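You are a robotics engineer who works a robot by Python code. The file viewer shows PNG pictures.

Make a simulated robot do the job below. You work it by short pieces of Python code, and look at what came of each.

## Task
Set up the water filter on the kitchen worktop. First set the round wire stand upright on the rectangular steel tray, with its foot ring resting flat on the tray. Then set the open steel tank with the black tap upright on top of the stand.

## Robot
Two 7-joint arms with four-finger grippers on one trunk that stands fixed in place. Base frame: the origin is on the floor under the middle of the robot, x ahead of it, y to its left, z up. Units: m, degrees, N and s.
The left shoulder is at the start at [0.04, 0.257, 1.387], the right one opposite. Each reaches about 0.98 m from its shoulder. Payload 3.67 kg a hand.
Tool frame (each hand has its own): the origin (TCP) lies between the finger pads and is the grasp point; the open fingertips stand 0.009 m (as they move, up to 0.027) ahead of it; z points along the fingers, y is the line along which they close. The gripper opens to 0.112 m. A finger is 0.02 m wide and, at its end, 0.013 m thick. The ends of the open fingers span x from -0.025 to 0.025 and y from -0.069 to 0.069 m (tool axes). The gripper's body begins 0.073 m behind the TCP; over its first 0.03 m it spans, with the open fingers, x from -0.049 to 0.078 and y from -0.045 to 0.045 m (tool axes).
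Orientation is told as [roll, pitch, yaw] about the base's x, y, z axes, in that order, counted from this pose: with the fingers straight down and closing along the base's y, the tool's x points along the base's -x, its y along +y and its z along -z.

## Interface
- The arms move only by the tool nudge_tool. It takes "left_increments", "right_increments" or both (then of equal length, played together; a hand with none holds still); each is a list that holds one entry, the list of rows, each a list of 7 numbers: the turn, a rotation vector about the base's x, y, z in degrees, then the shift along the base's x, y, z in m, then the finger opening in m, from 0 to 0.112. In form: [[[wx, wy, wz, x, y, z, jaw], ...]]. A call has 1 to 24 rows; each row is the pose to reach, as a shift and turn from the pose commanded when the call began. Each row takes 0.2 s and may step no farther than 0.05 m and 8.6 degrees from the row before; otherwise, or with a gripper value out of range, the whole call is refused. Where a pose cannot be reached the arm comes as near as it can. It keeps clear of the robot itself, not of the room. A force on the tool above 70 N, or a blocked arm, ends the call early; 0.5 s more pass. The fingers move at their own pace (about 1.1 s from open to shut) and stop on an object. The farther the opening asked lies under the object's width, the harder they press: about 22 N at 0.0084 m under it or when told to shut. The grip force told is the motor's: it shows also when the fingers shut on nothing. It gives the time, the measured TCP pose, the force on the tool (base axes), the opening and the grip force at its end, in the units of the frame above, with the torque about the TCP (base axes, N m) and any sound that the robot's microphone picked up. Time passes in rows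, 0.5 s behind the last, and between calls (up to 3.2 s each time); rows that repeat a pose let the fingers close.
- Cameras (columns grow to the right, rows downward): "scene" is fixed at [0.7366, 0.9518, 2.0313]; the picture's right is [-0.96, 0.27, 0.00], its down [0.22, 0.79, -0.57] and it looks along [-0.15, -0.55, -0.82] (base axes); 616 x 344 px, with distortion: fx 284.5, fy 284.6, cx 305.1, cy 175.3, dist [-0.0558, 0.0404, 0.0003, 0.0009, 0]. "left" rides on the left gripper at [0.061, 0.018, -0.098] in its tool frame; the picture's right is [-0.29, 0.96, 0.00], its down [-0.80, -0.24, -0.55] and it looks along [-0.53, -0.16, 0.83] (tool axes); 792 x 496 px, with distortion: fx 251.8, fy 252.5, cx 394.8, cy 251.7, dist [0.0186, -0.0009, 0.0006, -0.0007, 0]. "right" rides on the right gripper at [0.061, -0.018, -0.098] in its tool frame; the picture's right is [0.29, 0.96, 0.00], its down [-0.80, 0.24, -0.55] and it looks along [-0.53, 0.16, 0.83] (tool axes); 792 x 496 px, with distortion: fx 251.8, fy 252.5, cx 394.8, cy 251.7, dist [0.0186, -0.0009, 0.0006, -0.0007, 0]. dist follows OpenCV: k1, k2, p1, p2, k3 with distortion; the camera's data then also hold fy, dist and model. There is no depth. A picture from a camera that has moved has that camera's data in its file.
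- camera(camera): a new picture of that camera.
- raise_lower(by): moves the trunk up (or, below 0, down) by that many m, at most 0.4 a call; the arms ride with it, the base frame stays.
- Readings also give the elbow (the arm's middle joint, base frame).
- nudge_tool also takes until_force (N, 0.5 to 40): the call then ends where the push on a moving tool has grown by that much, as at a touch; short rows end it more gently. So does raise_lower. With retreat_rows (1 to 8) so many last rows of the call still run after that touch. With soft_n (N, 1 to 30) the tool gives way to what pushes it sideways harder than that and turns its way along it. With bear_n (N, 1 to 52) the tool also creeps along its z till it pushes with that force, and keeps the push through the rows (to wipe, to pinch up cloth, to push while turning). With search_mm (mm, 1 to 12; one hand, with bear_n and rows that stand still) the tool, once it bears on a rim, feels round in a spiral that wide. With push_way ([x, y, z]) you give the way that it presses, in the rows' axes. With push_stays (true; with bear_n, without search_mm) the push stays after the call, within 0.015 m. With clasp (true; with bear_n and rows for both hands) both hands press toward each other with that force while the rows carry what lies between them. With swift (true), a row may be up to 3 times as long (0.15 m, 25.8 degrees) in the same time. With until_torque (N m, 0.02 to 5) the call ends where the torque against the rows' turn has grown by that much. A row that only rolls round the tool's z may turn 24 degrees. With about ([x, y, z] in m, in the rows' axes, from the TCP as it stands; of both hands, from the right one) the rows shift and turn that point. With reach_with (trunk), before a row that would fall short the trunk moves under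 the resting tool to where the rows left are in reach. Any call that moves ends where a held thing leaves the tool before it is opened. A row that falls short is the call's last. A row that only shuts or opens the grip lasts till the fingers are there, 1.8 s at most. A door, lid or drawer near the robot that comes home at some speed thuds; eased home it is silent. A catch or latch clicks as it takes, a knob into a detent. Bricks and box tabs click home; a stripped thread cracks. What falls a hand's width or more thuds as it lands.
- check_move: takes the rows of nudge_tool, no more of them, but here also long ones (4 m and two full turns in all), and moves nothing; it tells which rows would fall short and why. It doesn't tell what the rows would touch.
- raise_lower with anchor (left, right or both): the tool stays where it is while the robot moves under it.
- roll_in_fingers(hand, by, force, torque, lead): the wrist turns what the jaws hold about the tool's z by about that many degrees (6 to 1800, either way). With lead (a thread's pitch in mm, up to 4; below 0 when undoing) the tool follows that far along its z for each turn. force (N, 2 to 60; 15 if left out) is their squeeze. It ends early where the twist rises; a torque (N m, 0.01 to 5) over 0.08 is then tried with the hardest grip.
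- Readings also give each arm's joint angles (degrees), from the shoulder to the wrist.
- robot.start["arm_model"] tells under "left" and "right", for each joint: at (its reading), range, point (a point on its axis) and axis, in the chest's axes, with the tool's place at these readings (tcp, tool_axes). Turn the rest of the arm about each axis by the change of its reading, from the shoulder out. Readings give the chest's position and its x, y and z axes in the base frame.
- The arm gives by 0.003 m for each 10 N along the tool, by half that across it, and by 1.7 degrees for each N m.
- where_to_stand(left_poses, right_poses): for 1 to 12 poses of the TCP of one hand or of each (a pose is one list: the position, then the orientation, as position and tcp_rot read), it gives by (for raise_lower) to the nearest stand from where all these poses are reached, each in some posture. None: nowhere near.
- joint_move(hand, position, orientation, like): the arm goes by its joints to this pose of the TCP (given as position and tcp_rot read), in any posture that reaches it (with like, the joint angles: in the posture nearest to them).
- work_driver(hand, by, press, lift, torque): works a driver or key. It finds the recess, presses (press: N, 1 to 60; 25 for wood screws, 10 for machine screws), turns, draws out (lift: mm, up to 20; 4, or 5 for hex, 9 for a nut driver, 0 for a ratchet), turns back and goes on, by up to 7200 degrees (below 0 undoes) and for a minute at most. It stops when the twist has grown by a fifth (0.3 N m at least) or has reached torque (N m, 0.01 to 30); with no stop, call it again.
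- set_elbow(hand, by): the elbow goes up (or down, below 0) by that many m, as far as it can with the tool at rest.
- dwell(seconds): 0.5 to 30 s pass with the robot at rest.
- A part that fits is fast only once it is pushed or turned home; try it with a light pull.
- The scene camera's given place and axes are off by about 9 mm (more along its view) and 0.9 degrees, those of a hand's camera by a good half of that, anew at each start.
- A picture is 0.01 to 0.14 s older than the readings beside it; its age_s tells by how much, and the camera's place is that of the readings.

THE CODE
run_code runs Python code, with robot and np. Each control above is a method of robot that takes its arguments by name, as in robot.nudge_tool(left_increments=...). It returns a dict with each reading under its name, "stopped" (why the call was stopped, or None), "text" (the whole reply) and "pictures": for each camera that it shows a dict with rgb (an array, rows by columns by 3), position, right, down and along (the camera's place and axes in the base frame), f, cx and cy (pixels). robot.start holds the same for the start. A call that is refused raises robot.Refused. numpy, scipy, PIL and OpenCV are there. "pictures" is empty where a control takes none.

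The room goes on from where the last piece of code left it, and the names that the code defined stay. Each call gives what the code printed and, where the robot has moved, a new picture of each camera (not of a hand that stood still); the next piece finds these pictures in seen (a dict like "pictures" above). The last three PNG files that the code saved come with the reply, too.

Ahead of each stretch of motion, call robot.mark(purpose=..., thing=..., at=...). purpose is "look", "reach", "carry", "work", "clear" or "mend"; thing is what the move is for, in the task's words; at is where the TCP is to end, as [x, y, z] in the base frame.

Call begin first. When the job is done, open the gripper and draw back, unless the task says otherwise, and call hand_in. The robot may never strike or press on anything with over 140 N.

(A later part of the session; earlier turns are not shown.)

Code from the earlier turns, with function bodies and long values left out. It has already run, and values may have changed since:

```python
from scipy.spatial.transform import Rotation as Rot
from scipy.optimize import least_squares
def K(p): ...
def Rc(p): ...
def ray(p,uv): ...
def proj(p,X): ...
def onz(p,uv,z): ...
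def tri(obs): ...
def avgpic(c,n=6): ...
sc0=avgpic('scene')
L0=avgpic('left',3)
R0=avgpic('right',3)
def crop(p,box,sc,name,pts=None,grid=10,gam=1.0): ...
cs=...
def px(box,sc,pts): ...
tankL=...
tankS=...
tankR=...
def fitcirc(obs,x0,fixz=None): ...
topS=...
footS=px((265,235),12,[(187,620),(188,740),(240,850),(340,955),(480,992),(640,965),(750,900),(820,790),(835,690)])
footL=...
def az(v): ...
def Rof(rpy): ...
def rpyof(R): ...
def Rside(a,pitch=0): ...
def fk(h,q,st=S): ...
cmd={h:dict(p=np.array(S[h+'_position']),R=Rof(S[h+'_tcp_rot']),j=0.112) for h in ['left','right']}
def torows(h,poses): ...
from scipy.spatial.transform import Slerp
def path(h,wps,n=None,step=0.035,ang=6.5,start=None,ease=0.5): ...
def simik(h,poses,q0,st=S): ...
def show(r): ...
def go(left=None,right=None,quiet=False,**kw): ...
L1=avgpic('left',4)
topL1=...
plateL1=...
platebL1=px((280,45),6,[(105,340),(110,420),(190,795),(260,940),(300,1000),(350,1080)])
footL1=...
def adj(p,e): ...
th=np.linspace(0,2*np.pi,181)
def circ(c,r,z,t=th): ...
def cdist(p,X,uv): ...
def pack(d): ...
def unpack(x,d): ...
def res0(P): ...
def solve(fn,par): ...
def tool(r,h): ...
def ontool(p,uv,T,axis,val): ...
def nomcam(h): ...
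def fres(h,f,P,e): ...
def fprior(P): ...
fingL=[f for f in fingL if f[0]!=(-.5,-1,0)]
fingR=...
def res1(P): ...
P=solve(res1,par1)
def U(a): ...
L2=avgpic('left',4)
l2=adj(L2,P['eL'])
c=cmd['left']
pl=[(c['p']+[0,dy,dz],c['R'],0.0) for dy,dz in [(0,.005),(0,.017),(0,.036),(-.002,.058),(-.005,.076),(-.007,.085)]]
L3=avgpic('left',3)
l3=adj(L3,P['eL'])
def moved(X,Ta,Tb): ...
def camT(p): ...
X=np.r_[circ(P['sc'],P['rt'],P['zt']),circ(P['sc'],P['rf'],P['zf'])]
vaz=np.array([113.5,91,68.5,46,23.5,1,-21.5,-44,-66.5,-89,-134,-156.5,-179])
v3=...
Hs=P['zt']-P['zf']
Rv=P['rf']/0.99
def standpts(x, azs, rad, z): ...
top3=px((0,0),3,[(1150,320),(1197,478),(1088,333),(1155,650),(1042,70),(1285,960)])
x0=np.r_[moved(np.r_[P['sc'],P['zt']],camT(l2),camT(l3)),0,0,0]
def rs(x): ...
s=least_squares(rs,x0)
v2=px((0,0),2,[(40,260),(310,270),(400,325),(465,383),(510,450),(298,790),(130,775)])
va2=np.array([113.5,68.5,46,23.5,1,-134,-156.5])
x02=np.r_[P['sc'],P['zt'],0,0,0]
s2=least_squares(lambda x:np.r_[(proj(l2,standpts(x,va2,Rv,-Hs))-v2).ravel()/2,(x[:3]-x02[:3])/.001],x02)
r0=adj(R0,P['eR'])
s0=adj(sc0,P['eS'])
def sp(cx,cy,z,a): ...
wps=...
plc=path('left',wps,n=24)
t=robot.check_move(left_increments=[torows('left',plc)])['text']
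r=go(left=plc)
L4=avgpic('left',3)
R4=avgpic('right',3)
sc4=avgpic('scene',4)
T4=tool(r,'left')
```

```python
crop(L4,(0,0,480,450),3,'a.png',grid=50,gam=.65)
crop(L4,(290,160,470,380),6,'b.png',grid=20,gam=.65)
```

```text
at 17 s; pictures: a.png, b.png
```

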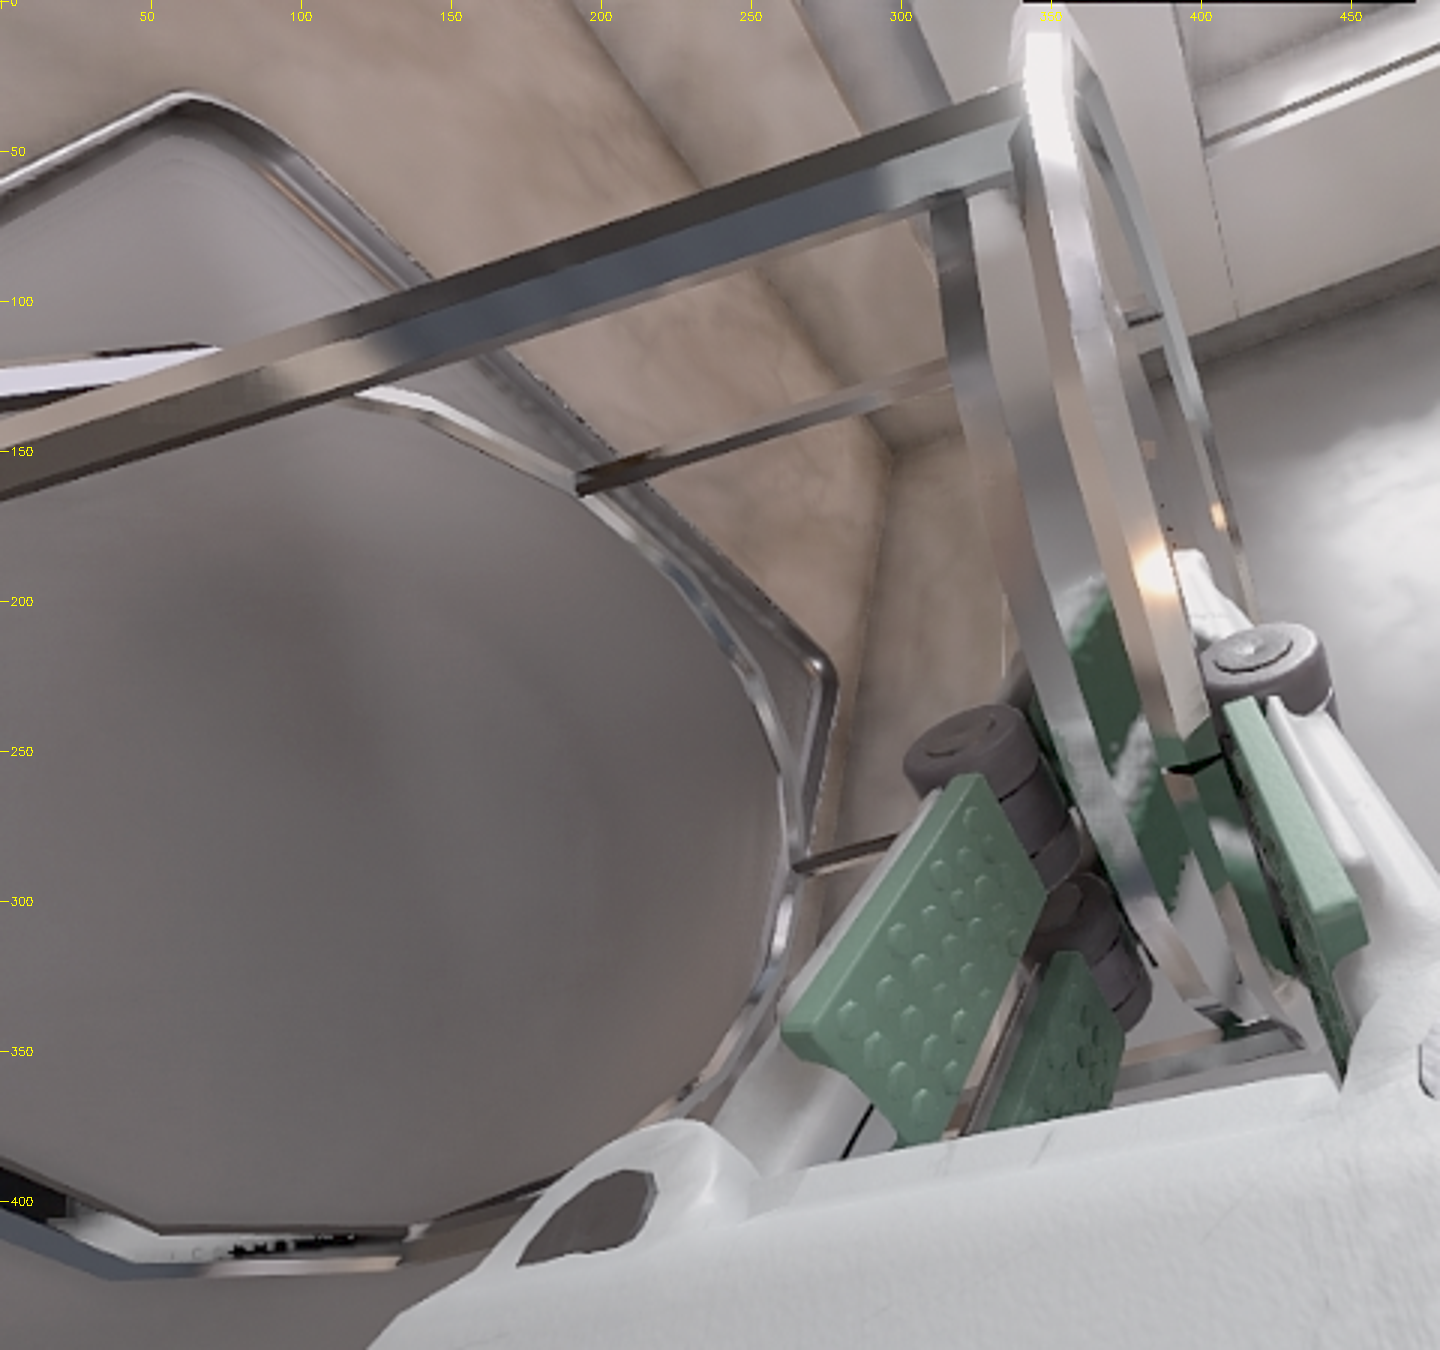

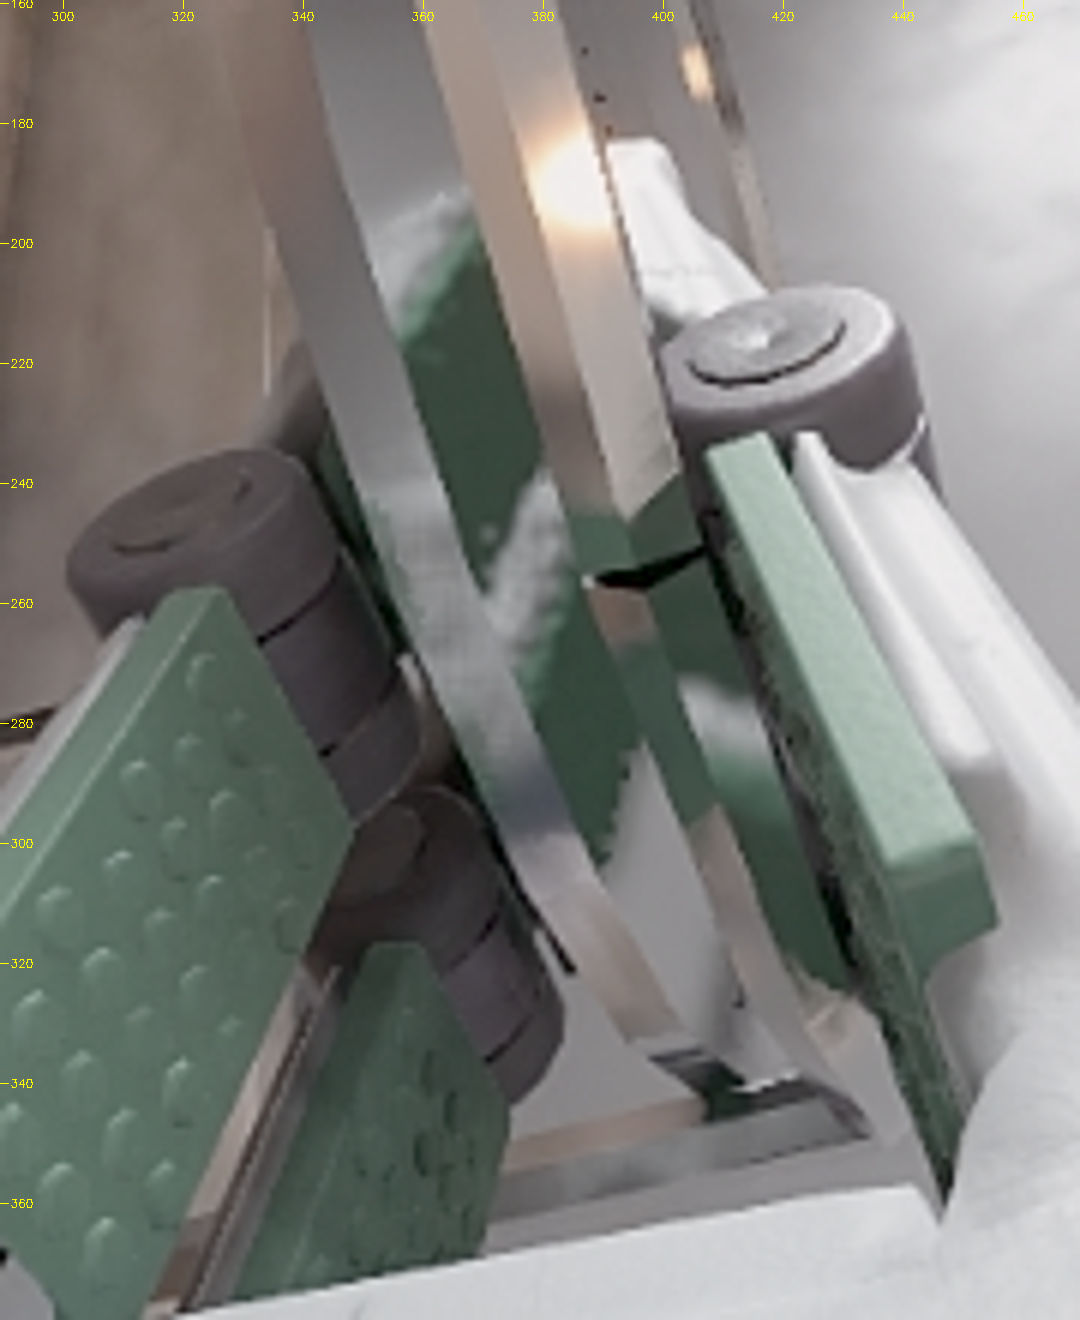

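```python
trayobs=[('R',R0,px((265,125),7,[(260,110),(420,165),(600,222),(880,305),(932,390),(880,555),(800,790),(735,995),(660,1026),(400,968),(140,897),(100,850),(115,650),(135,400),(158,160)])),
('L',L0,px((200,180),7,[(180,255),(420,180),(660,110),(760,160),(880,395),(1020,690),(990,750),(780,800),(135,320),(230,450)])),
('L',L4,px((0,0),3,[(0,175),(150,100),(260,122),(400,240),(560,392),(700,527),(810,637),(837,690),(825,770),(815,830)])),
('S',sc0,px((230,110),9,[(110,168),(350,122),(570,85),(622,130),(705,370),(680,428),(560,450),(170,527),(125,480),(82,220)]))]
def trayline(t,z,inset=0):
    cx,cy,hx,hy,ya=t;hx-=inset;hy-=inset;s=np.linspace(-1,1,12)
    Q=np.r_[np.c_[s*hx,-hy+0*s],np.c_[hx+0*s,s*hy][1:],np.c_[-s*hx,hy+0*s][1:],np.c_[-hx+0*s,-s*hy][1:]]
    u=U(ya);Q=Q@np.array([u,[-u[1],u[0]]])+[cx,cy];return np.c_[Q,np.full(len(Q),z)]
fR4=px((250,120),6,[(525,348),(425,362),(333,413),(283,492),(277,585)]);fR4a=189+22.5*np.arange(5)
tR4=px((250,120),6,[(405,587),(280,605),(175,665),(122,745),(108,845),(145,940),(222,1018),(322,1072),(433,1093),(545,1083),(632,1045),(693,978),(718,890),(703,800)]);tR4a=189+22.5*np.arange(14)
tS4=px((215,60),8,[(300,405),(320,350),(385,298),(470,280),(540,290),(595,325),(600,470),(530,503),(430,513),(370,495),(320,458)])
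fS4=px((215,60),8,[(330,595),(365,545),(400,527),(560,522),(610,548),(650,620),(640,680),(600,725),(550,748),(480,762),(420,755),(360,725),(322,680)])
fL4=px((0,0),3,[(205,357),(430,410),(580,485),(680,580),(752,680),(788,780),(797,870),(775,985),(410,1250),(130,1250)]);fL4a=np.array([54,31.5,9,-13.5,-36,-58.5,-81,-103.5,189,166.5])
tL4=px((0,0),3,[(1168,315),(1212,762),(1050,115)]);tL4a=np.array([9,144,99])
def cam(k,p,P): 
    q=adj(p,P['e'+k])
    key='d%d'%id(p)
    if key in P: q=adj(q,P[key])
    return q
par2={k:P[k] for k in P if k not in('c0','c1','c2','c3')};par2.update(tray=np.array([.62,-.02,.165,.135,0]),x4=np.array([.61,-.015,1.157,0,0,0]))
views=[L0,L1,L2,L4,R0,R4]
for v in views: par2['d%d'%id(v)]=np.zeros(6)
def res2(P):
    s=cam('S',sc0,P);l0=cam('L',L0,P);l1=cam('L',L1,P);r0=cam('R',R0,P);l4=cam('L',L4,P);r4=cam('R',R4,P);l2=cam('L',L2,P)
    o=[P['eS']/[.005,.005,.009,.55,.55,.55],P['eL']/[.003,.003,.004,.33,.33,.33],P['eR']/[.003,.003,.004,.33,.33,.33],fres('left',fingL,P,P['eL']),fres('right',fingR,P,P['eR']),fprior(P)]
    o+=[P[k]/[.001,.001,.001,.1,.1,.1] for k in P if k[0]=='d']
    top=circ(P['sc'],P['rt'],P['zt']);foot=circ(P['sc'],P['rf'],P['zf']);tk=circ(P['tc'],P['tr'],P['tz'])
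    o+=[cdist(s,top,topS)/.7,cdist(l1,top,topL1),cdist(l1,circ(P['sc'],P['rp'],P['zp']),plateL1),cdist(l1,circ(P['sc'],P['rp'],P['zpb']),platebL1),
        cdist(s,foot,footS)/.7,cdist(l0,foot,footL),cdist(l1,foot,footL1),cdist(l2,foot,v2)/2,cdist(s,tk,tankS)/.7,cdist(l0,tk,tankL)/.7,cdist(r0,tk,tankR)/.7]
    TL=trayline(P['tray'],P['zc'])
    o+=[cdist(cam(k,p,P),TL,uv)/.8 for k,p,uv in trayobs]
    x=P['x4'];H=P['zt']-P['zf'];A=np.degrees(th)
    o+=[(proj(r4,standpts(x,fR4a,P['rf'],-H))-fR4).ravel(),(proj(r4,standpts(x,tR4a,P['rt'],0))-tR4).ravel(),cdist(s,standpts(x,A,P['rt']*.99,0),tS4)/.7,cdist(s,standpts(x,A,P['rf']*.99,-H),fS4)/.7,
        (proj(l4,standpts(x,fL4a,P['rf'],-H))-fL4).ravel()/2.5,(proj(l4,standpts(x,tL4a,P['rt'],0))-tL4).ravel()/3]
    return np.concatenate(o)
P=solve(res2,par2)
x=P['x4'];F=standpts(x,np.arange(0,360,45),P['rf'],-(P['zt']-P['zf']));print(F,F.mean(0));print(T4[0],cmd['left']['p'])
```

```text
eS [ 0.0092  0.0042 -0.0151  0.0916 -0.5301  0.4105] +- [0.0056 0.004  0.0036 0.1899 0.2678 0.2382]
eL [ 0.0035 -0.0014 -0.0055 -0.4738  0.0897 -0.3172] +- [0.0003 0.0008 0.0013 0.1626 0.1171 0.094 ]
eR [ 0.0002  0.      0.0042 -0.1578 -0.1672 -0.0478] +- [0.0004 0.0007 0.0012 0.1537 0.1713 0.1025]
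sc [0.6412 0.7191] +- [0.0018 0.0012]
rt 0.095 +- 0.0005
zt 1.1166 +- 0.0013
rp 0.0913 +- 0.0007
zp 1.1058 +- 0.0013
zpb 1.1014 +- 0.0014
rf 0.106 +- 0.0006
zf 0.9195 +- 0.002
tc [0.6763 0.3539] +- [0.0017 0.0011]
tr 0.088 +- 0.0005
tz 1.1461 +- 0.0018
zc 0.9275 +- 0.0028
fx [0.0247 0.0052] +- [0.0003 0.0002]
fy [0.056  0.0576] +- [0.0005 0.0006]
fz [ 0.0082 -0.0359] +- [0.001  0.0011]
tray [ 0.6185 -0.0221  0.1652  0.1347 -0.9947] +- [0.0021 0.0019 0.0011 0.001  0.2718]
x4 [ 0.599  -0.0054  1.1633 -0.2797 -1.2678  1.4204] +- [0.0017 0.0015 0.0016 0.2373 0.2799 0.2682]
d140597016836992 [-0.0009  0.0003 -0.0008 -0.013  -0.0057  0.0125] +- [0.0013 0.001  0.0012 0.0922 0.0903 0.092 ]
d140597009003008 [ 0.0003  0.0006  0.0006  0.0419  0.0497 -0.0216] +- [0.0009 0.001  0.001  0.1054 0.1    0.0922]
d140597016937472 [-0.0002  0.0001  0.0007  0.0068 -0.0044  0.0132] +- [0.001  0.0009 0.0011 0.0985 0.097  0.0996]
d140597017106752 [-0.0011 -0.0007 -0.0015 -0.0422  0.0345  0.0147] +- [0.0015 0.0011 0.0017 0.1083 0.1028 0.0973]
d140597016891968 [ 0.0001 -0.     -0.0004  0.0244 -0.0036  0.0432] +- [0.0009 0.0009 0.001  0.0917 0.0879 0.1047]
d140597110388096 [ 0.0001 -0.0007 -0.0001 -0.0696 -0.0225 -0.0401] +- [0.0009 0.0011 0.001  0.1153 0.0926 0.1081]
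rms 0.66459186565519
[[ 0.7093 -0.0037  0.9685]
 [ 0.6764  0.0704  0.9674]
 [ 0.6008  0.0996  0.9656]
 [ 0.5267  0.0667  0.9641]
 [ 0.4975 -0.009   0.9638]
 [ 0.5304 -0.0831  0.9649]
 [ 0.606  -0.1123  0.9667]
 [ 0.6801 -0.0794  0.9682]] [ 0.6034 -0.0064  0.9662]
[0.5425 0.0145 1.151 ] [0.5403 0.0146 1.15  ]
at 17 s; pictures: none, as the robot has not moved
```

```python
c=cmd['left'];Fc=F.mean(0);dR=Rot.from_rotvec([-x[3],-x[4],0],degrees=True)
tgt=np.r_[P['tray'][:2],Fc[2]]
dp=tgt+dR.apply(T4[0]-Fc)-T4[0];print(dp)
pl=[]
for f,dz in [(.15,.003),(.45,.010),(.75,.019),(.95,.028),(1,.035),(1,.038)]+[(1,.038+.001*i) for i in range(1,17)]:
    pl.append((c['p']+dp*f-[0,0,dz],Rot.from_rotvec(dR.as_rotvec()*f).as_matrix()@c['R'],0.0))
robot.mark(purpose='carry',thing='round wire stand',at=(c['p']+dp-[0,0,.045]).tolist())
r=go(left=pl,until_force=5)
```

```text
[ 0.0193 -0.0166  0.0014]
stopped: stopped in row 13 (left hand): the force on the tool changed by as much as was asked; the commanded pose now lies on the row's line, as far along as the tool got
time_s: 21.1
left_position: [0.5618, -0.0027, 1.1101]
left_tcp_rot: [88.8, -0.1, -113.8]
left_force: [0.3, -0.4, -4.2]
left_ft_torque: [0.22, 0.36, -0.03]
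left_width: 0.0106
left_gripper_force: 20.5
left_joint angles: [15.2, 32.7, -54.6, 117.3, -46.8, -36.8, -14.0]
left_elbow: [0.1395, 0.4239, 1.0918]
right_position: [0.3477, 0.0646, 1.4555]
right_tcp_rot: [0.0, 0.1, 0.0]
right_force: [-0.8, 1.0, 0.4]
right_ft_torque: [-0.03, 0.0, 0.01]
right_width: 0.1116
right_gripper_force: 0.1
right_joint angles: [136.9, 17.3, -92.6, 101.4, -44.0, 92.6, -95.9]
right_elbow: [0.2776, -0.3302, 1.6403]
left joints allow a turn about the tool's z of: [220.0, -200.0]
trunk travel left (down, up): [-0.508, 0.006]
chest position: [0.0052, 0.0013, 1.3857]
chest axes: [[1.0, 0.0, -0.0041], [0.0, 1.0, -0.0005], [0.0041, 0.0005, 1.0]]
stopped in row 13 (left hand): the force on the tool changed by as much as was asked; the commanded pose now lies on the row's line, as far along as the tool got
at 21 s; pictures: scene, left
```

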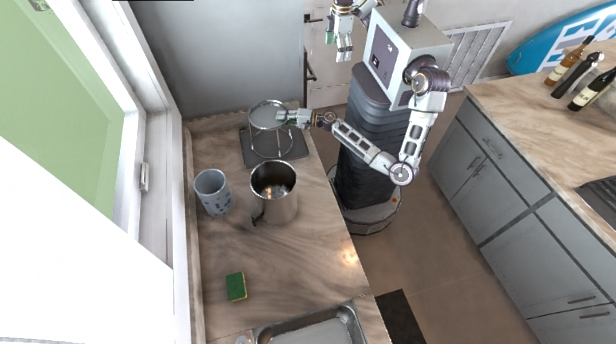

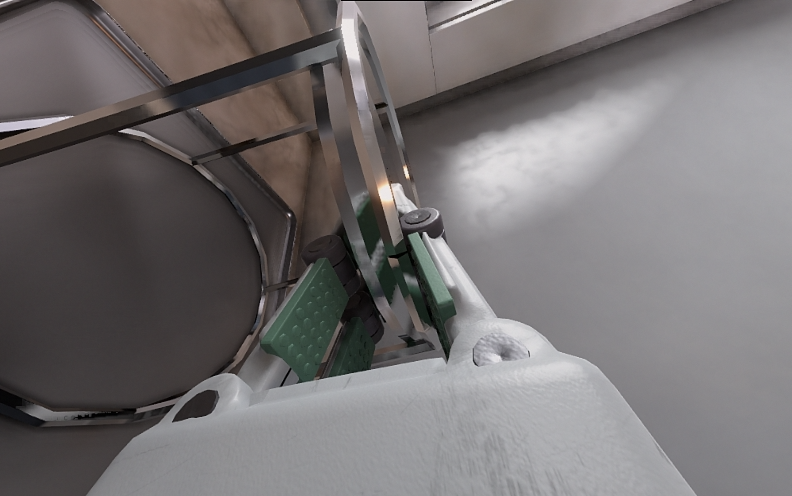

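```python
R5=avgpic('right',3);sc5=avgpic('scene',4)
crop(R5,(250,120,430,330),6,'a.png')
crop(sc5,(215,60,335,185),8,'b.png')
def Rdown(yaw=0): return Rof([0,0,yaw])
c=cmd['left']
def mix(A,B,f): return Slerp([0,1],Rot.from_matrix([A,B]))(f).as_matrix()
tg=np.array([P['tc'][0],P['tc'][1]+0.086,P['tz']-0.012])
st=dict(p=c['p']-c['R'][:,2]*0.07,R=c['R'],j=.06)
plt=path('left',[(np.array([.49,.15,1.165]),mix(c['R'],Rdown(),.27),.06),(np.array([.58,.36,1.215]),mix(c['R'],Rdown(),.75),.06),(tg+[0,0,.062],Rdown(),.06)],start=st,ang=7)
print(len(plt))
for (q,pts,e),(p,R,j) in zip(simik('left',plt,r['left_joint angles']),plt):
    print(p.round(3),q.round(0),pts[3].round(2),pts[5].round(2),round(e,2),'to right %.2f'%np.linalg.norm(pts[5]-[.346,.134,1.446]))
print(robot.check_move(left_increments=[torows('left',[(st['p'],st['R'],.06)]+plt)])['text'])
```

```text
21
[0.496 0.035 1.116] [  7.  41. -53. 128. -49. -41. -11.] [0.09 0.47 1.11] [0.29 0.12 1.13] 0.0 to right 0.33
[0.494 0.055 1.126] [  6.  42. -51. 132. -44. -46. -12.] [0.09 0.47 1.11] [0.28 0.13 1.14] 0.0 to right 0.31
[0.492 0.079 1.137] [  5.  44. -49. 136. -38. -52. -12.] [0.08 0.48 1.12] [0.28 0.13 1.17] 0.01 to right 0.28
[0.49  0.102 1.147] [  4.  45. -46. 139. -32. -58. -12.] [0.08 0.49 1.12] [0.28 0.14 1.19] 0.0 to right 0.26
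[0.49  0.126 1.157] [  4.  45. -42. 142. -25. -64. -12.] [0.08 0.49 1.13] [0.28 0.15 1.22] 0.0 to right 0.24
[0.49  0.149 1.165] [  4.  45. -38. 144. -18. -69. -11.] [0.08 0.49 1.13] [0.28 0.16 1.24] 0.0 to right 0.22
[0.491 0.173 1.172] [  4.  43. -33. 144. -13. -75. -13.] [0.09 0.48 1.12] [0.29 0.17 1.26] 5.27 to right 0.20
[0.496 0.196 1.18 ] [  5.  40. -27. 144.  -6. -82. -15.] [0.09 0.47 1.11] [0.31 0.18 1.29] 6.43 to right 0.17
[0.503 0.22  1.187] [  5.  38. -21. 144.   1. -87. -15.] [0.1  0.46 1.11] [0.32 0.2  1.31] 2.01 to right 0.15
[0.512 0.244 1.194] [  8.  36. -17. 142.   7. -93. -15.] [0.11 0.46 1.1 ] [0.34 0.22 1.33] 0.0 to right 0.14
[0.523 0.267 1.2  ] [ 12.  35. -13. 139.  12. -99. -15.] [0.13 0.45 1.1 ] [0.36 0.24 1.35] 0.0 to right 0.14
[0.535 0.29  1.206] [  16.   33.  -10.  135.   16. -104.  -14.] [0.15 0.44 1.11] [0.39 0.26 1.37] 0.0 to right 0.15
[0.548 0.312 1.21 ] [  20.   31.   -8.  130.   19. -109.  -13.] [0.17 0.43 1.11] [0.42 0.28 1.39] 0.0 to right 0.17
[0.562 0.333 1.213] [  24.   30.   -7.  124.   21. -113.  -12.] [0.2  0.43 1.12] [0.45 0.3  1.4 ] 0.0 to right 0.20
[0.575 0.353 1.215] [  30.   34.   -9.  118.   28. -115.   -6.] [0.21 0.45 1.15] [0.48 0.32 1.41] 0.01 to right 0.23
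[0.59  0.372 1.215] [  35.   39.  -12.  111.   36. -115.    0.] [0.22 0.47 1.18] [0.51 0.34 1.42] 0.01 to right 0.27
[0.607 0.39  1.213] [  41.   42.  -17.  102.   42. -115.    4.] [0.24 0.48 1.2 ] [0.55 0.36 1.42] 0.01 to right 0.31
[0.627 0.406 1.209] [  47.   42.  -21.   93.   46. -115.    6.] [0.26 0.48 1.22] [0.59 0.39 1.43] 0.01 to right 0.35
[0.649 0.422 1.204] [  53.   41.  -25.   82.   48. -115.    7.] [0.28 0.48 1.24] [0.63 0.41 1.42] 0.01 to right 0.39
[0.667 0.434 1.199] [  58.   39.  -27.   72.   48. -115.    7.] [0.29 0.47 1.26] [0.66 0.43 1.42] 0.01 to right 0.43
[0.676 0.44  1.196] [  60.   37.  -28.   67.   48. -115.    6.] [0.3  0.46 1.27] [0.68 0.44 1.42] 0.0 to right 0.45
left hand would fall short: row 8, 9, 10, 11 (row 8: joint 4 at its end (1 is at the shoulder); short by 0.025 m and 7.0 degrees; another posture of the arm reaches the last pose; with reach_with the robot looks for a place from which the rows are in reach)
at 21 s; pictures: scene, a.png, b.png
```

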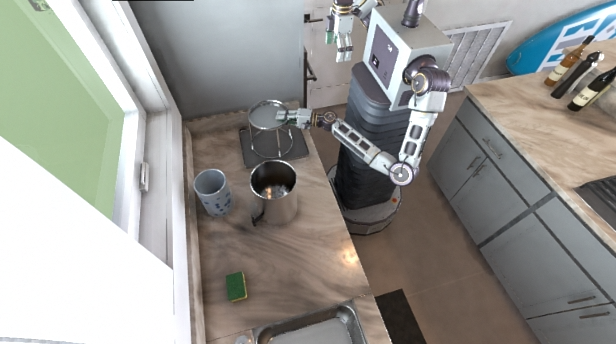

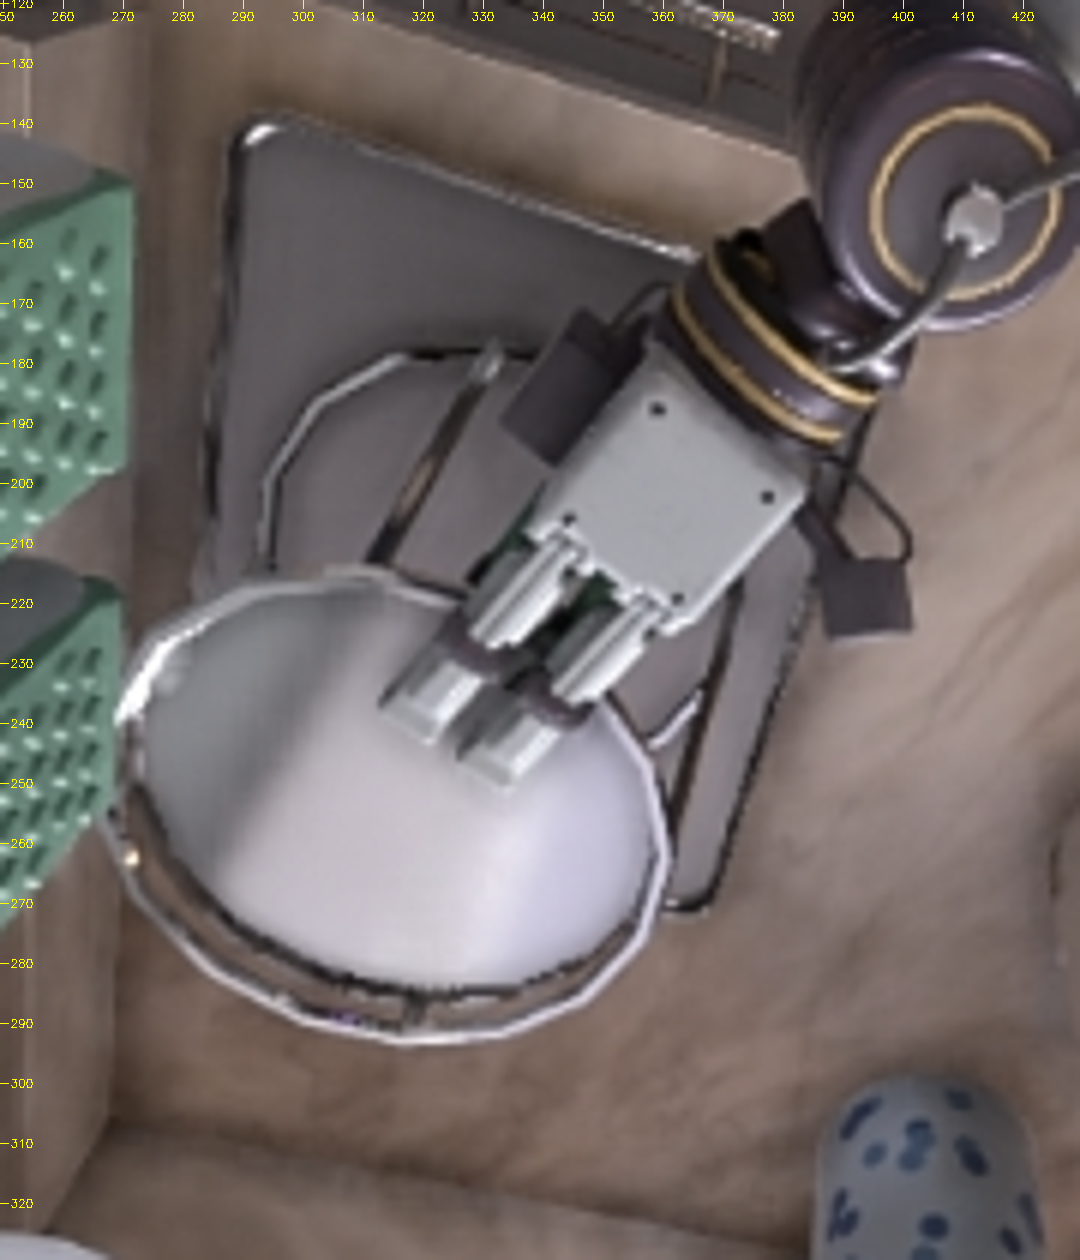

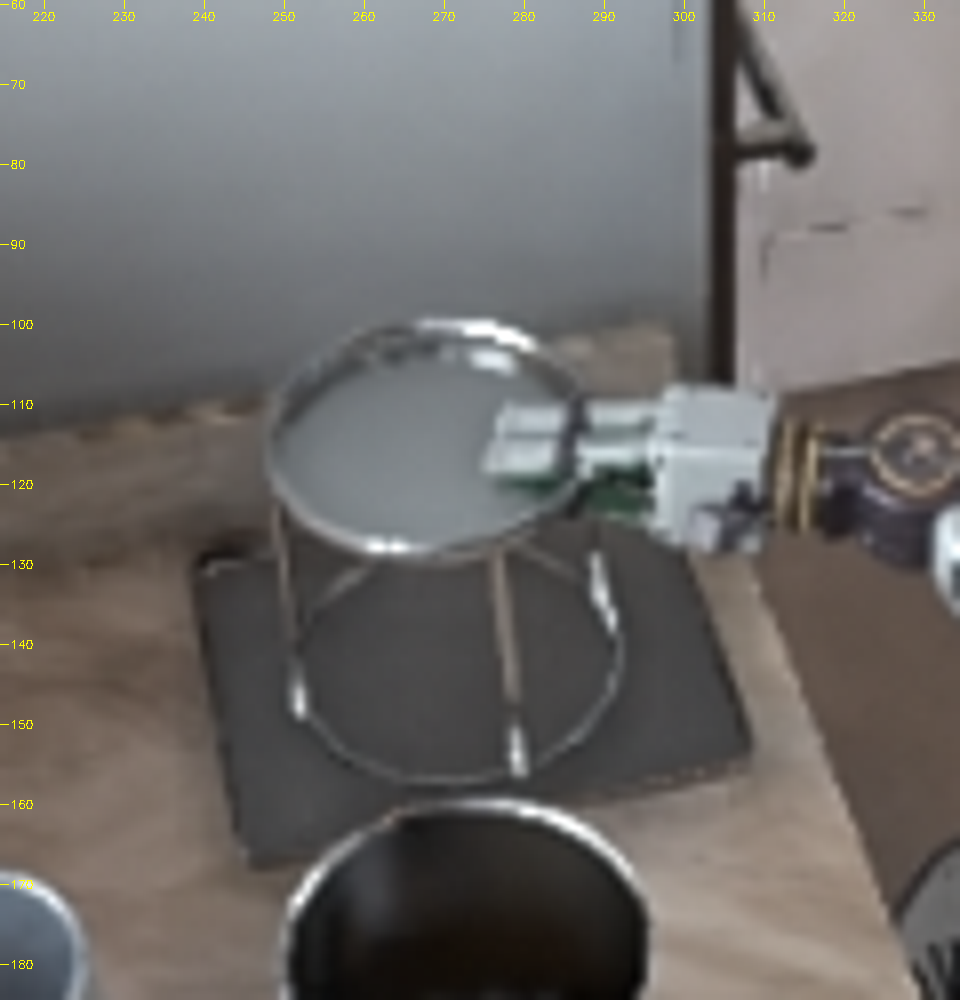

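```python
import itertools
G=np.array([[a,b,z] for a in(-.025,.025) for b in(-.055,-.03,.03,.055) for z in(-.07,-.03,0,.027)]+[[a,b,z] for a in(-.06,0,.09) for b in(-.045,.045) for z in(-.073,-.12,-.17,-.27)])
def clear(p,R,cyls):
    X=p+G@R.T;return [round(float(np.min(np.hypot(np.maximum(np.linalg.norm(X[:,:2]-cc,axis=1)-rr,0),np.maximum(X[:,2]-zz,0)))),3) for cc,rr,zz in cyls]
c=cmd['left'];zb=np.r_[U(-24),0]
robot.mark(purpose='clear',thing='round wire stand',at=(c['p']-zb*.075).tolist())
r=go(left=[(c['p']-[0,0,.0008],c['R'],0.0),(c['p']-[0,0,.0008],c['R'],0.06)]+[(c['p']-zb*d+[0,0,dz],c['R'],0.06) for d,dz in[(.008,0),(.028,.002),(.054,.004),(.075,.008)]])
c=cmd['left']
plt=path('left',[(np.array([.515,.11,1.185]),mix(c['R'],Rdown(),.25),.06),(np.array([.61,.31,1.225]),mix(c['R'],Rdown(),.72),.06),(tg+[0,0,.062],Rdown(),.06)],ang=7)
for p,R,j in plt: print(p.round(3),clear(p,R,[(P['tray'][:2],.1,1.121),(P['tc'],.089,1.148)]),'wrist to right %.2f'%np.linalg.norm(p-R[:,2]*.222-[.346,.134,1.446]))
print(robot.check_move(left_increments=[torows('left',plt)])['text'])
R6=avgpic('right',4);sc6=avgpic('scene',6);L6=avgpic('left',3)
crop(R6,(250,120,430,330),6,'a.png')
```

```text
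stopped: None
time_s: 23.1
left_position: [0.4928, 0.0299, 1.1181]
left_tcp_rot: [88.6, -0.4, -114.0]
left_force: [0.4, 0.6, 1.7]
left_ft_torque: [0.02, -0.02, 0.02]
left_width: 0.0604
left_gripper_force: 0.1
left_joint angles: [6.1, 40.7, -53.1, 128.6, -51.1, -39.2, -11.9]
left_elbow: [0.0905, 0.4685, 1.1036]
right_position: [0.3464, 0.0644, 1.4555]
right_tcp_rot: [0.0, 0.1, 0.0]
right_force: [0.1, 0.3, 0.8]
right_ft_torque: [0.02, -0.02, -0.02]
right_width: 0.1116
right_gripper_force: 0.0
right_joint angles: [136.8, 17.3, -92.7, 101.3, -44.1, 92.6, -96.0]
right_elbow: [0.2776, -0.3302, 1.6403]
left joints allow a turn about the tool's z of: [210.0, -240.0]
trunk travel left (down, up): [-0.508, 0.006]
chest position: [0.0044, 0.0014, 1.3866]
chest axes: [[1.0, -0.0001, -0.0029], [0.0001, 1.0, -0.001], [0.0029, 0.001, 1.0]]
[0.494 0.034 1.125] [0.012, 0.21] wrist to right 0.32
[0.497 0.047 1.138] [0.013, 0.205] wrist to right 0.29
[0.501 0.063 1.154] [0.015, 0.198] wrist to right 0.27
[0.506 0.08  1.168] [0.021, 0.193] wrist to right 0.24
[0.511 0.098 1.18 ] [0.028, 0.177] wrist to right 0.21
[0.517 0.117 1.187] [0.038, 0.157] wrist to right 0.19
[0.525 0.136 1.194] [0.05, 0.137] wrist to right 0.16
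[0.533 0.157 1.201] [0.063, 0.117] wrist to right 0.14
[0.543 0.179 1.207] [0.078, 0.099] wrist to right 0.12
[0.554 0.201 1.212] [0.095, 0.083] wrist to right 0.11
[0.566 0.223 1.217] [0.113, 0.069] wrist to right 0.11
[0.577 0.246 1.22 ] [0.132, 0.06] wrist to right 0.13
[0.589 0.269 1.223] [0.153, 0.055] wrist to right 0.16
[0.601 0.292 1.225] [0.174, 0.042] wrist to right 0.19
[0.613 0.315 1.225] [0.195, 0.036] wrist to right 0.23
[0.624 0.339 1.223] [0.217, 0.03] wrist to right 0.27
[0.636 0.362 1.219] [0.24, 0.03] wrist to right 0.31
[0.648 0.386 1.213] [0.264, 0.028] wrist to right 0.35
[0.661 0.41  1.206] [0.287, 0.026] wrist to right 0.40
[0.671 0.43  1.2  ] [0.303, 0.023] wrist to right 0.43
[0.676 0.44  1.196] [0.312, 0.021] wrist to right 0.45
every row is in reach
at 23 s; pictures: scene, left, a.png
```

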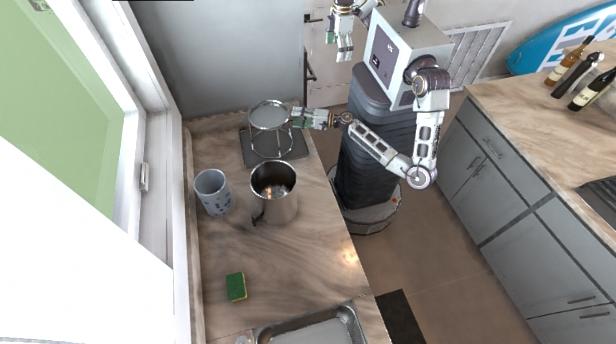

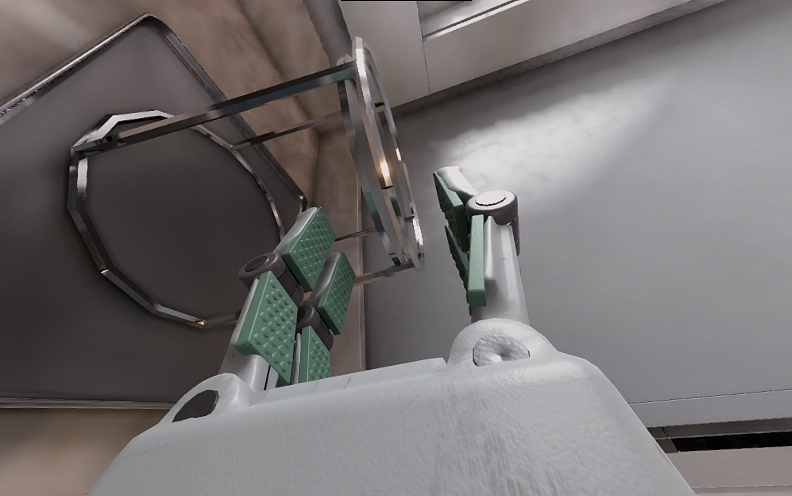

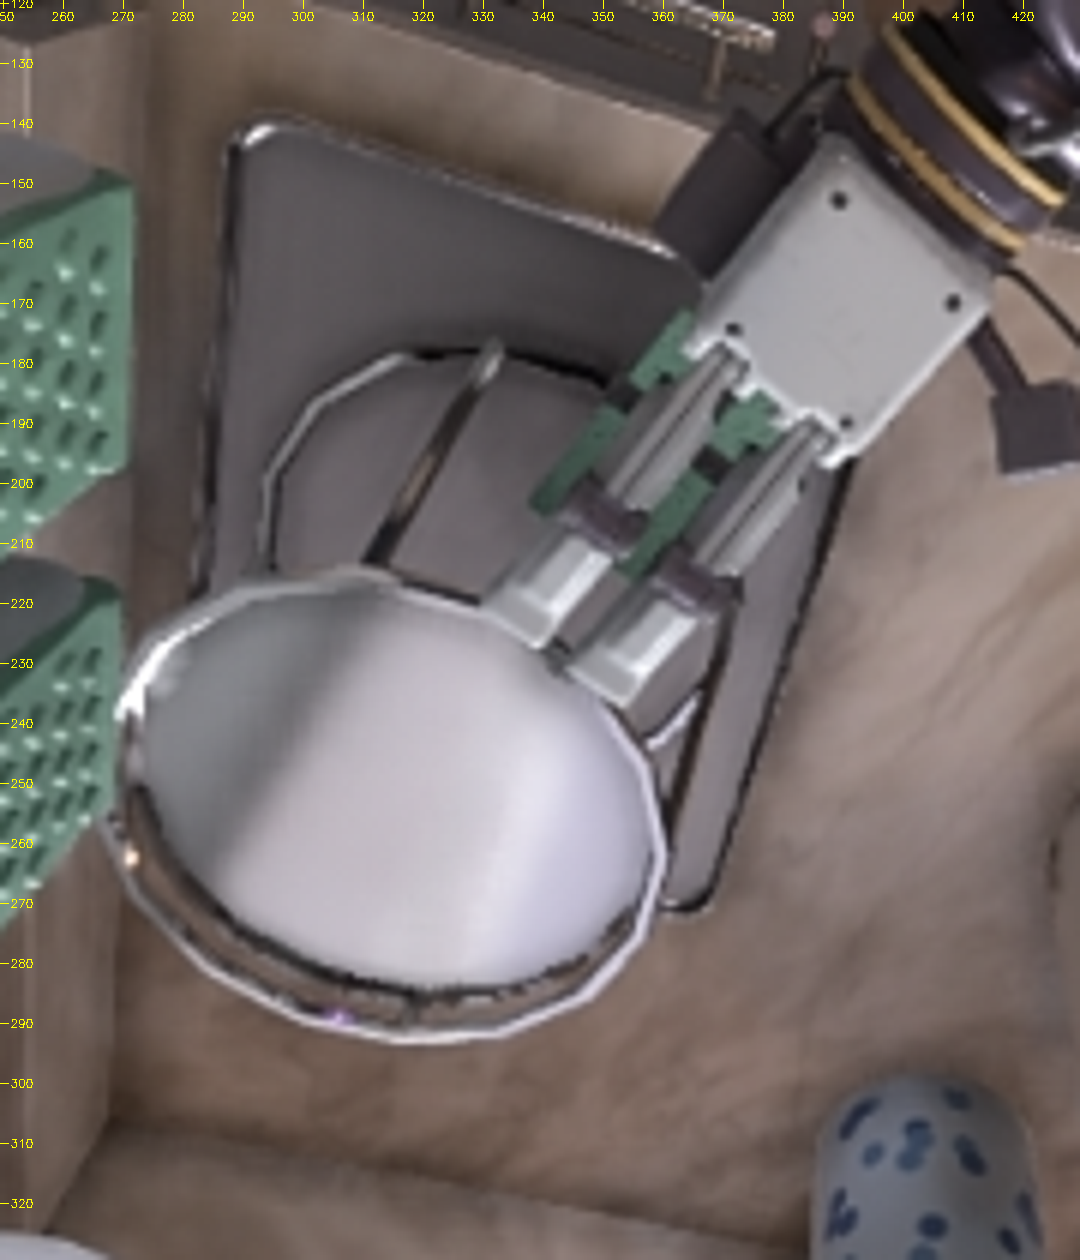

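```python
c=cmd['left']
best=None
for w1,f1,w2,f2 in [((.512,.13,1.165),.22,(.61,.35,1.222),.68),((.52,.13,1.17),.24,(.62,.34,1.225),.70),((.522,.12,1.175),.25,(.625,.33,1.225),.72)]:
    plt=path('left',[(np.array(w1),mix(c['R'],Rdown(),f1),.06),(np.array(w2),mix(c['R'],Rdown(),f2),.06),(tg+[0,0,.062],Rdown(),.06)],ang=7)
    cl=np.array([clear(p,R,[(P['tray'][:2],.1,1.121),(P['tc'],.089,1.148)])+[np.linalg.norm(p-R[:,2]*.222-[.346,.134,1.446])] for p,R,j in plt]).min(0)
    t=robot.check_move(left_increments=[torows('left',plt)])['text'];print(cl,t)
    if t=='every row is in reach' and cl[0]>=.01 and cl[1]>.015 and cl[2]>.118: best=plt;break
if best:
    robot.mark(purpose='reach',thing='open steel tank',at=tg.tolist())
    r=go(left=best)
    L7=avgpic('left',3);T7=tool(r,'left');l7=adj(L7,P['eL'])
    crop(L7,(0,0,792,496),2,'a.png',grid=50,gam=.8,pts=np.r_[proj(l7,circ(P['tc'],P['tr'],P['tz'])),proj(l7,circ(P['tc'],.085,.917))])
```

```text
[0.013 0.021 0.15 ] every row is in reach
stopped: None
time_s: 28.5
left_position: [0.6754, 0.4397, 1.1939]
left_tcp_rot: [0.1, -0.2, -0.1]
left_force: [-0.7, -0.2, 0.4]
left_ft_torque: [0.04, -0.01, 0.02]
left_width: 0.0604
left_gripper_force: 0.0
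left_joint angles: [59.4, 38.2, -27.6, 69.2, 48.6, -115.5, 7.6]
left_elbow: [0.2987, 0.4636, 1.2647]
right_position: [0.3468, 0.0644, 1.4554]
right_tcp_rot: [0.0, 0.1, 0.0]
right_force: [0.1, 0.7, 0.5]
right_ft_torque: [0.03, 0.01, 0.04]
right_width: 0.1116
right_gripper_force: 0.0
right_joint angles: [137.0, 17.5, -92.5, 101.5, -43.9, 92.6, -95.8]
right_elbow: [0.2774, -0.3299, 1.6369]
left joints allow a turn about the tool's z of: [180.0, -160.0]
trunk travel left (down, up): [-0.508, 0.006]
chest position: [0.0066, 0.003, 1.3854]
chest axes: [[1.0, 0.0, -0.0048], [0.0, 1.0, -0.0016], [0.0048, 0.0016, 1.0]]
at 29 s; pictures: scene, left, a.png
```

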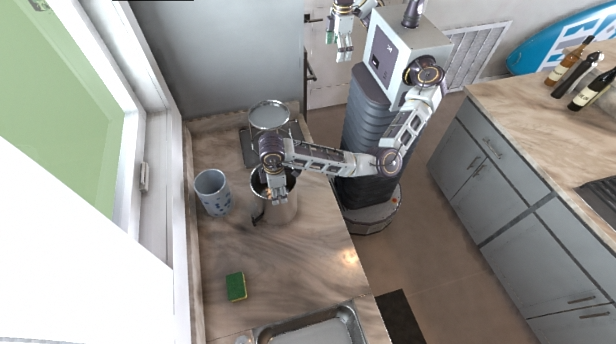

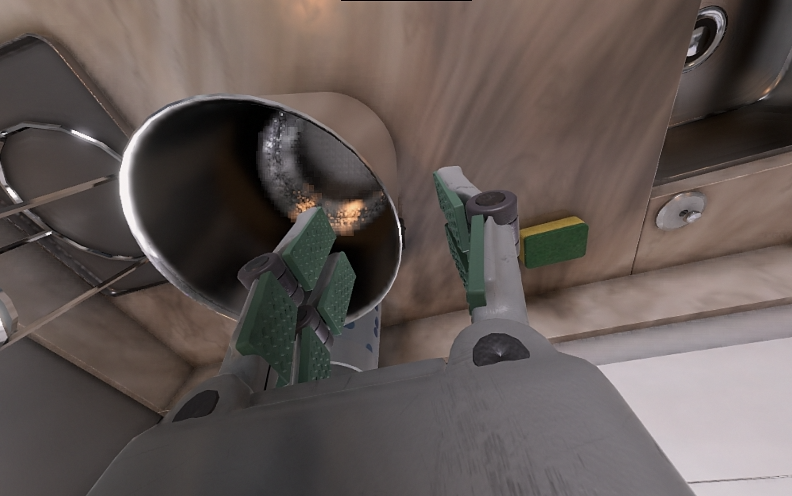

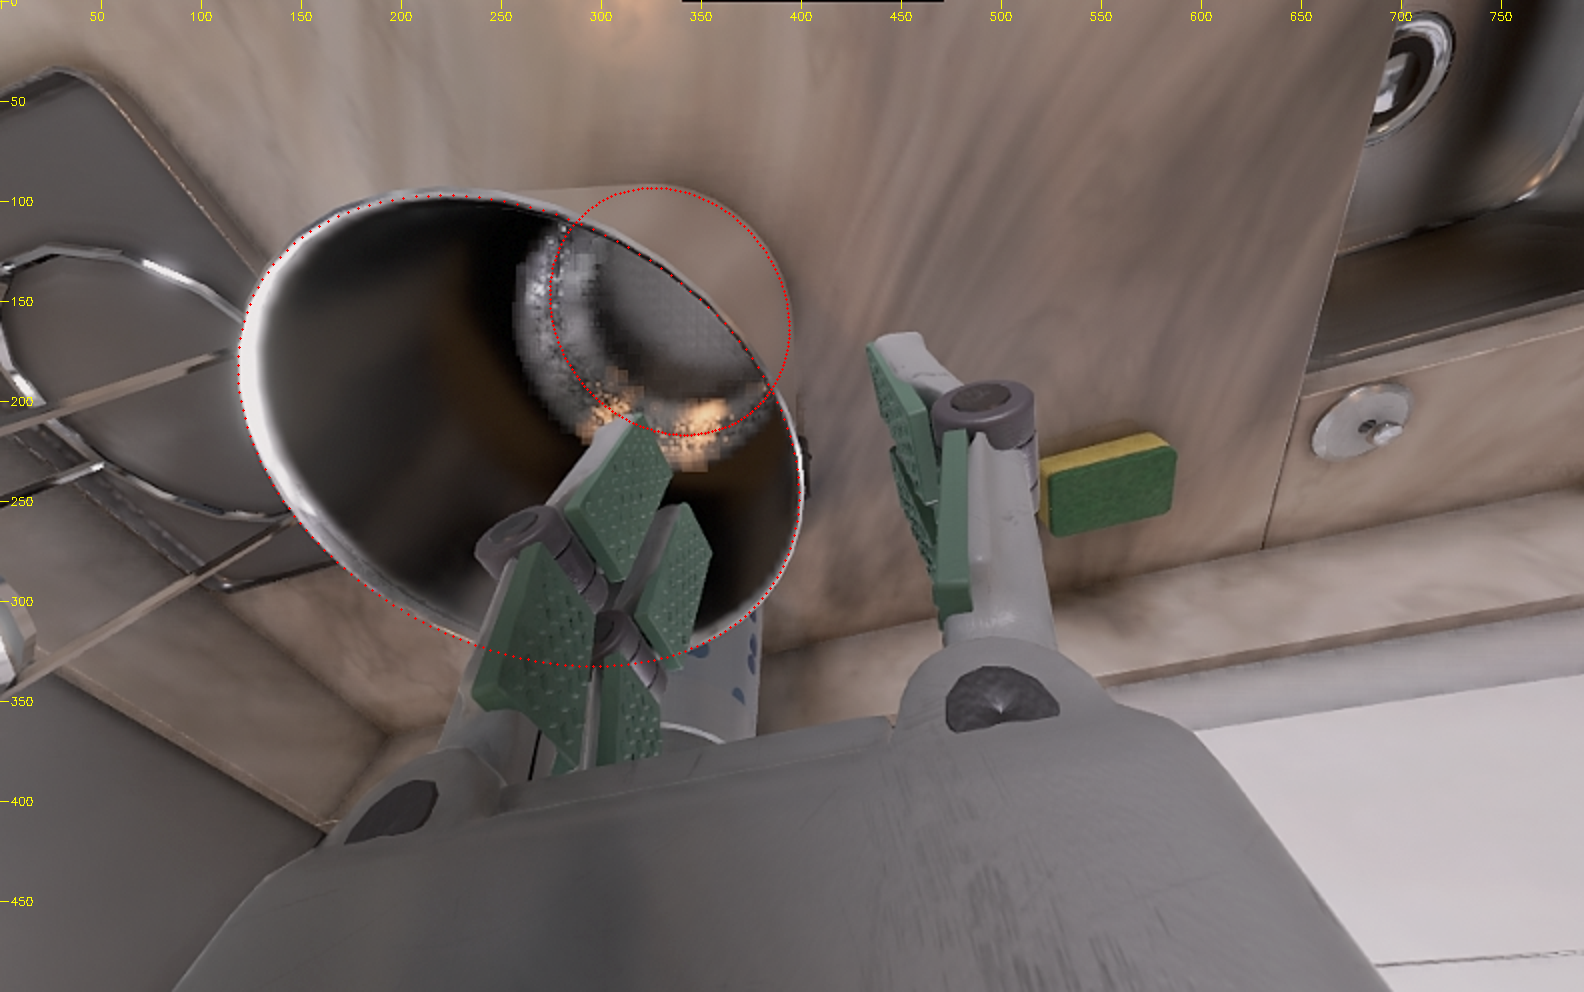

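```python
crop(L7,(105,75,425,345),5,'a.png',grid=20,gam=.7)
crop(L6,(40,0,440,420),3,'b.png',grid=20,gam=.7)
c=cmd['left']
gp=np.array([.676,.439,1.128]);sp_=np.array([.619,.063,1.32])
test=path('left',[(gp,Rdown(),.04)],n=3)+path('left',[(gp+[-.01,-.02,.12],Rdown(),0),(gp+[-.03,-.12,.235],Rdown(),0),(sp_+[0,0.03,.045],Rdown(),0),(sp_,Rdown(),0)],n=20,start=dict(p=gp,R=Rdown(),j=0))
print(robot.check_move(left_increments=[torows('left',test)])['text'])
for (q,pts,e),(p,R,j) in zip(simik('left',test,r['left_joint angles']),test):
    print(p.round(3),q.round(0),pts[3].round(2),pts[5].round(2),round(e,2))
```

```text
every row is in reach
[0.676 0.44  1.173] [  58.   38.  -28.   67.   48. -113.    7.] [0.3  0.46 1.26] [0.68 0.44 1.39] 0.0
[0.676 0.439 1.151] [  56.   38.  -28.   67.   48. -111.    7.] [0.29 0.46 1.25] [0.68 0.44 1.37] 0.0
[0.676 0.439 1.128] [  54.   38.  -28.   67.   48. -109.    6.] [0.29 0.46 1.24] [0.68 0.44 1.35] 0.0
[0.675 0.439 1.141] [  55.   38.  -28.   67.   48. -110.    7.] [0.29 0.46 1.25] [0.68 0.44 1.36] 0.0
[0.674 0.437 1.167] [  57.   38.  -28.   68.   48. -113.    7.] [0.3  0.46 1.25] [0.67 0.44 1.39] 0.0
[0.671 0.432 1.197] [  60.   38.  -29.   69.   50. -115.    9.] [0.3  0.46 1.27] [0.67 0.43 1.42] 0.0
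[0.668 0.425 1.226] [  65.   41.  -36.   70.   57. -115.   12.] [0.3  0.47 1.29] [0.67 0.43 1.45] 0.01
[0.665 0.418 1.253] [  70.   44.  -43.   70.   63. -115.   15.] [0.3  0.48 1.32] [0.67 0.42 1.47] 0.01
[0.662 0.405 1.281] [  76.   45.  -50.   71.   69. -115.   18.] [0.3  0.49 1.34] [0.66 0.41 1.5 ] 0.01
[0.658 0.387 1.311] [  83.   46.  -56.   71.   75. -115.   21.] [0.31 0.49 1.37] [0.66 0.39 1.53] 0.01
[0.654 0.365 1.338] [  89.   45.  -62.   72.   80. -115.   24.] [0.31 0.48 1.4 ] [0.65 0.36 1.56] 0.01
[0.65  0.341 1.356] [  93.   44.  -66.   72.   84. -115.   27.] [0.31 0.48 1.41] [0.65 0.34 1.58] 0.01
[0.646 0.317 1.363] [  94.   43.  -68.   74.   86. -115.   30.] [0.32 0.47 1.42] [0.65 0.32 1.58] 0.0
[0.641 0.29  1.364] [  94.   41.  -68.   75.   86. -115.   34.] [0.32 0.47 1.42] [0.64 0.29 1.59] 0.0
[0.637 0.259 1.364] [  94.   39.  -67.   77.   87. -115.   38.] [0.33 0.45 1.42] [0.64 0.26 1.59] 0.0
[0.632 0.226 1.364] [  94.   37.  -67.   78.   88. -115.   41.] [0.34 0.44 1.42] [0.63 0.23 1.59] 0.0
[0.627 0.191 1.365] [  94.   34.  -68.   78.   88. -115.   45.] [0.35 0.43 1.42] [0.63 0.19 1.59] 0.0
[0.624 0.158 1.365] [  94.   30.  -68.   78.   88. -115.   48.] [0.36 0.41 1.42] [0.62 0.16 1.59] 0.0
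[0.621 0.128 1.365] [  94.   27.  -68.   77.   89. -114.   51.] [0.36 0.39 1.42] [0.62 0.13 1.59] 0.0
[0.619 0.102 1.365] [  95.   24.  -68.   76.   89. -114.   52.] [0.37 0.37 1.43] [0.62 0.1  1.59] 0.0
[0.619 0.082 1.358] [  94.   22.  -69.   75.   88. -113.   54.] [0.37 0.36 1.42] [0.62 0.08 1.58] 0.0
[0.619 0.069 1.333] [  93.   21.  -70.   76.   87. -111.   55.] [0.38 0.36 1.41] [0.62 0.07 1.55] 0.0
[0.619 0.063 1.32 ] [  92.   21.  -70.   77.   87. -110.   55.] [0.38 0.35 1.41] [0.62 0.06 1.54] 0.0
at 29 s; pictures: scene, a.png, b.png
```

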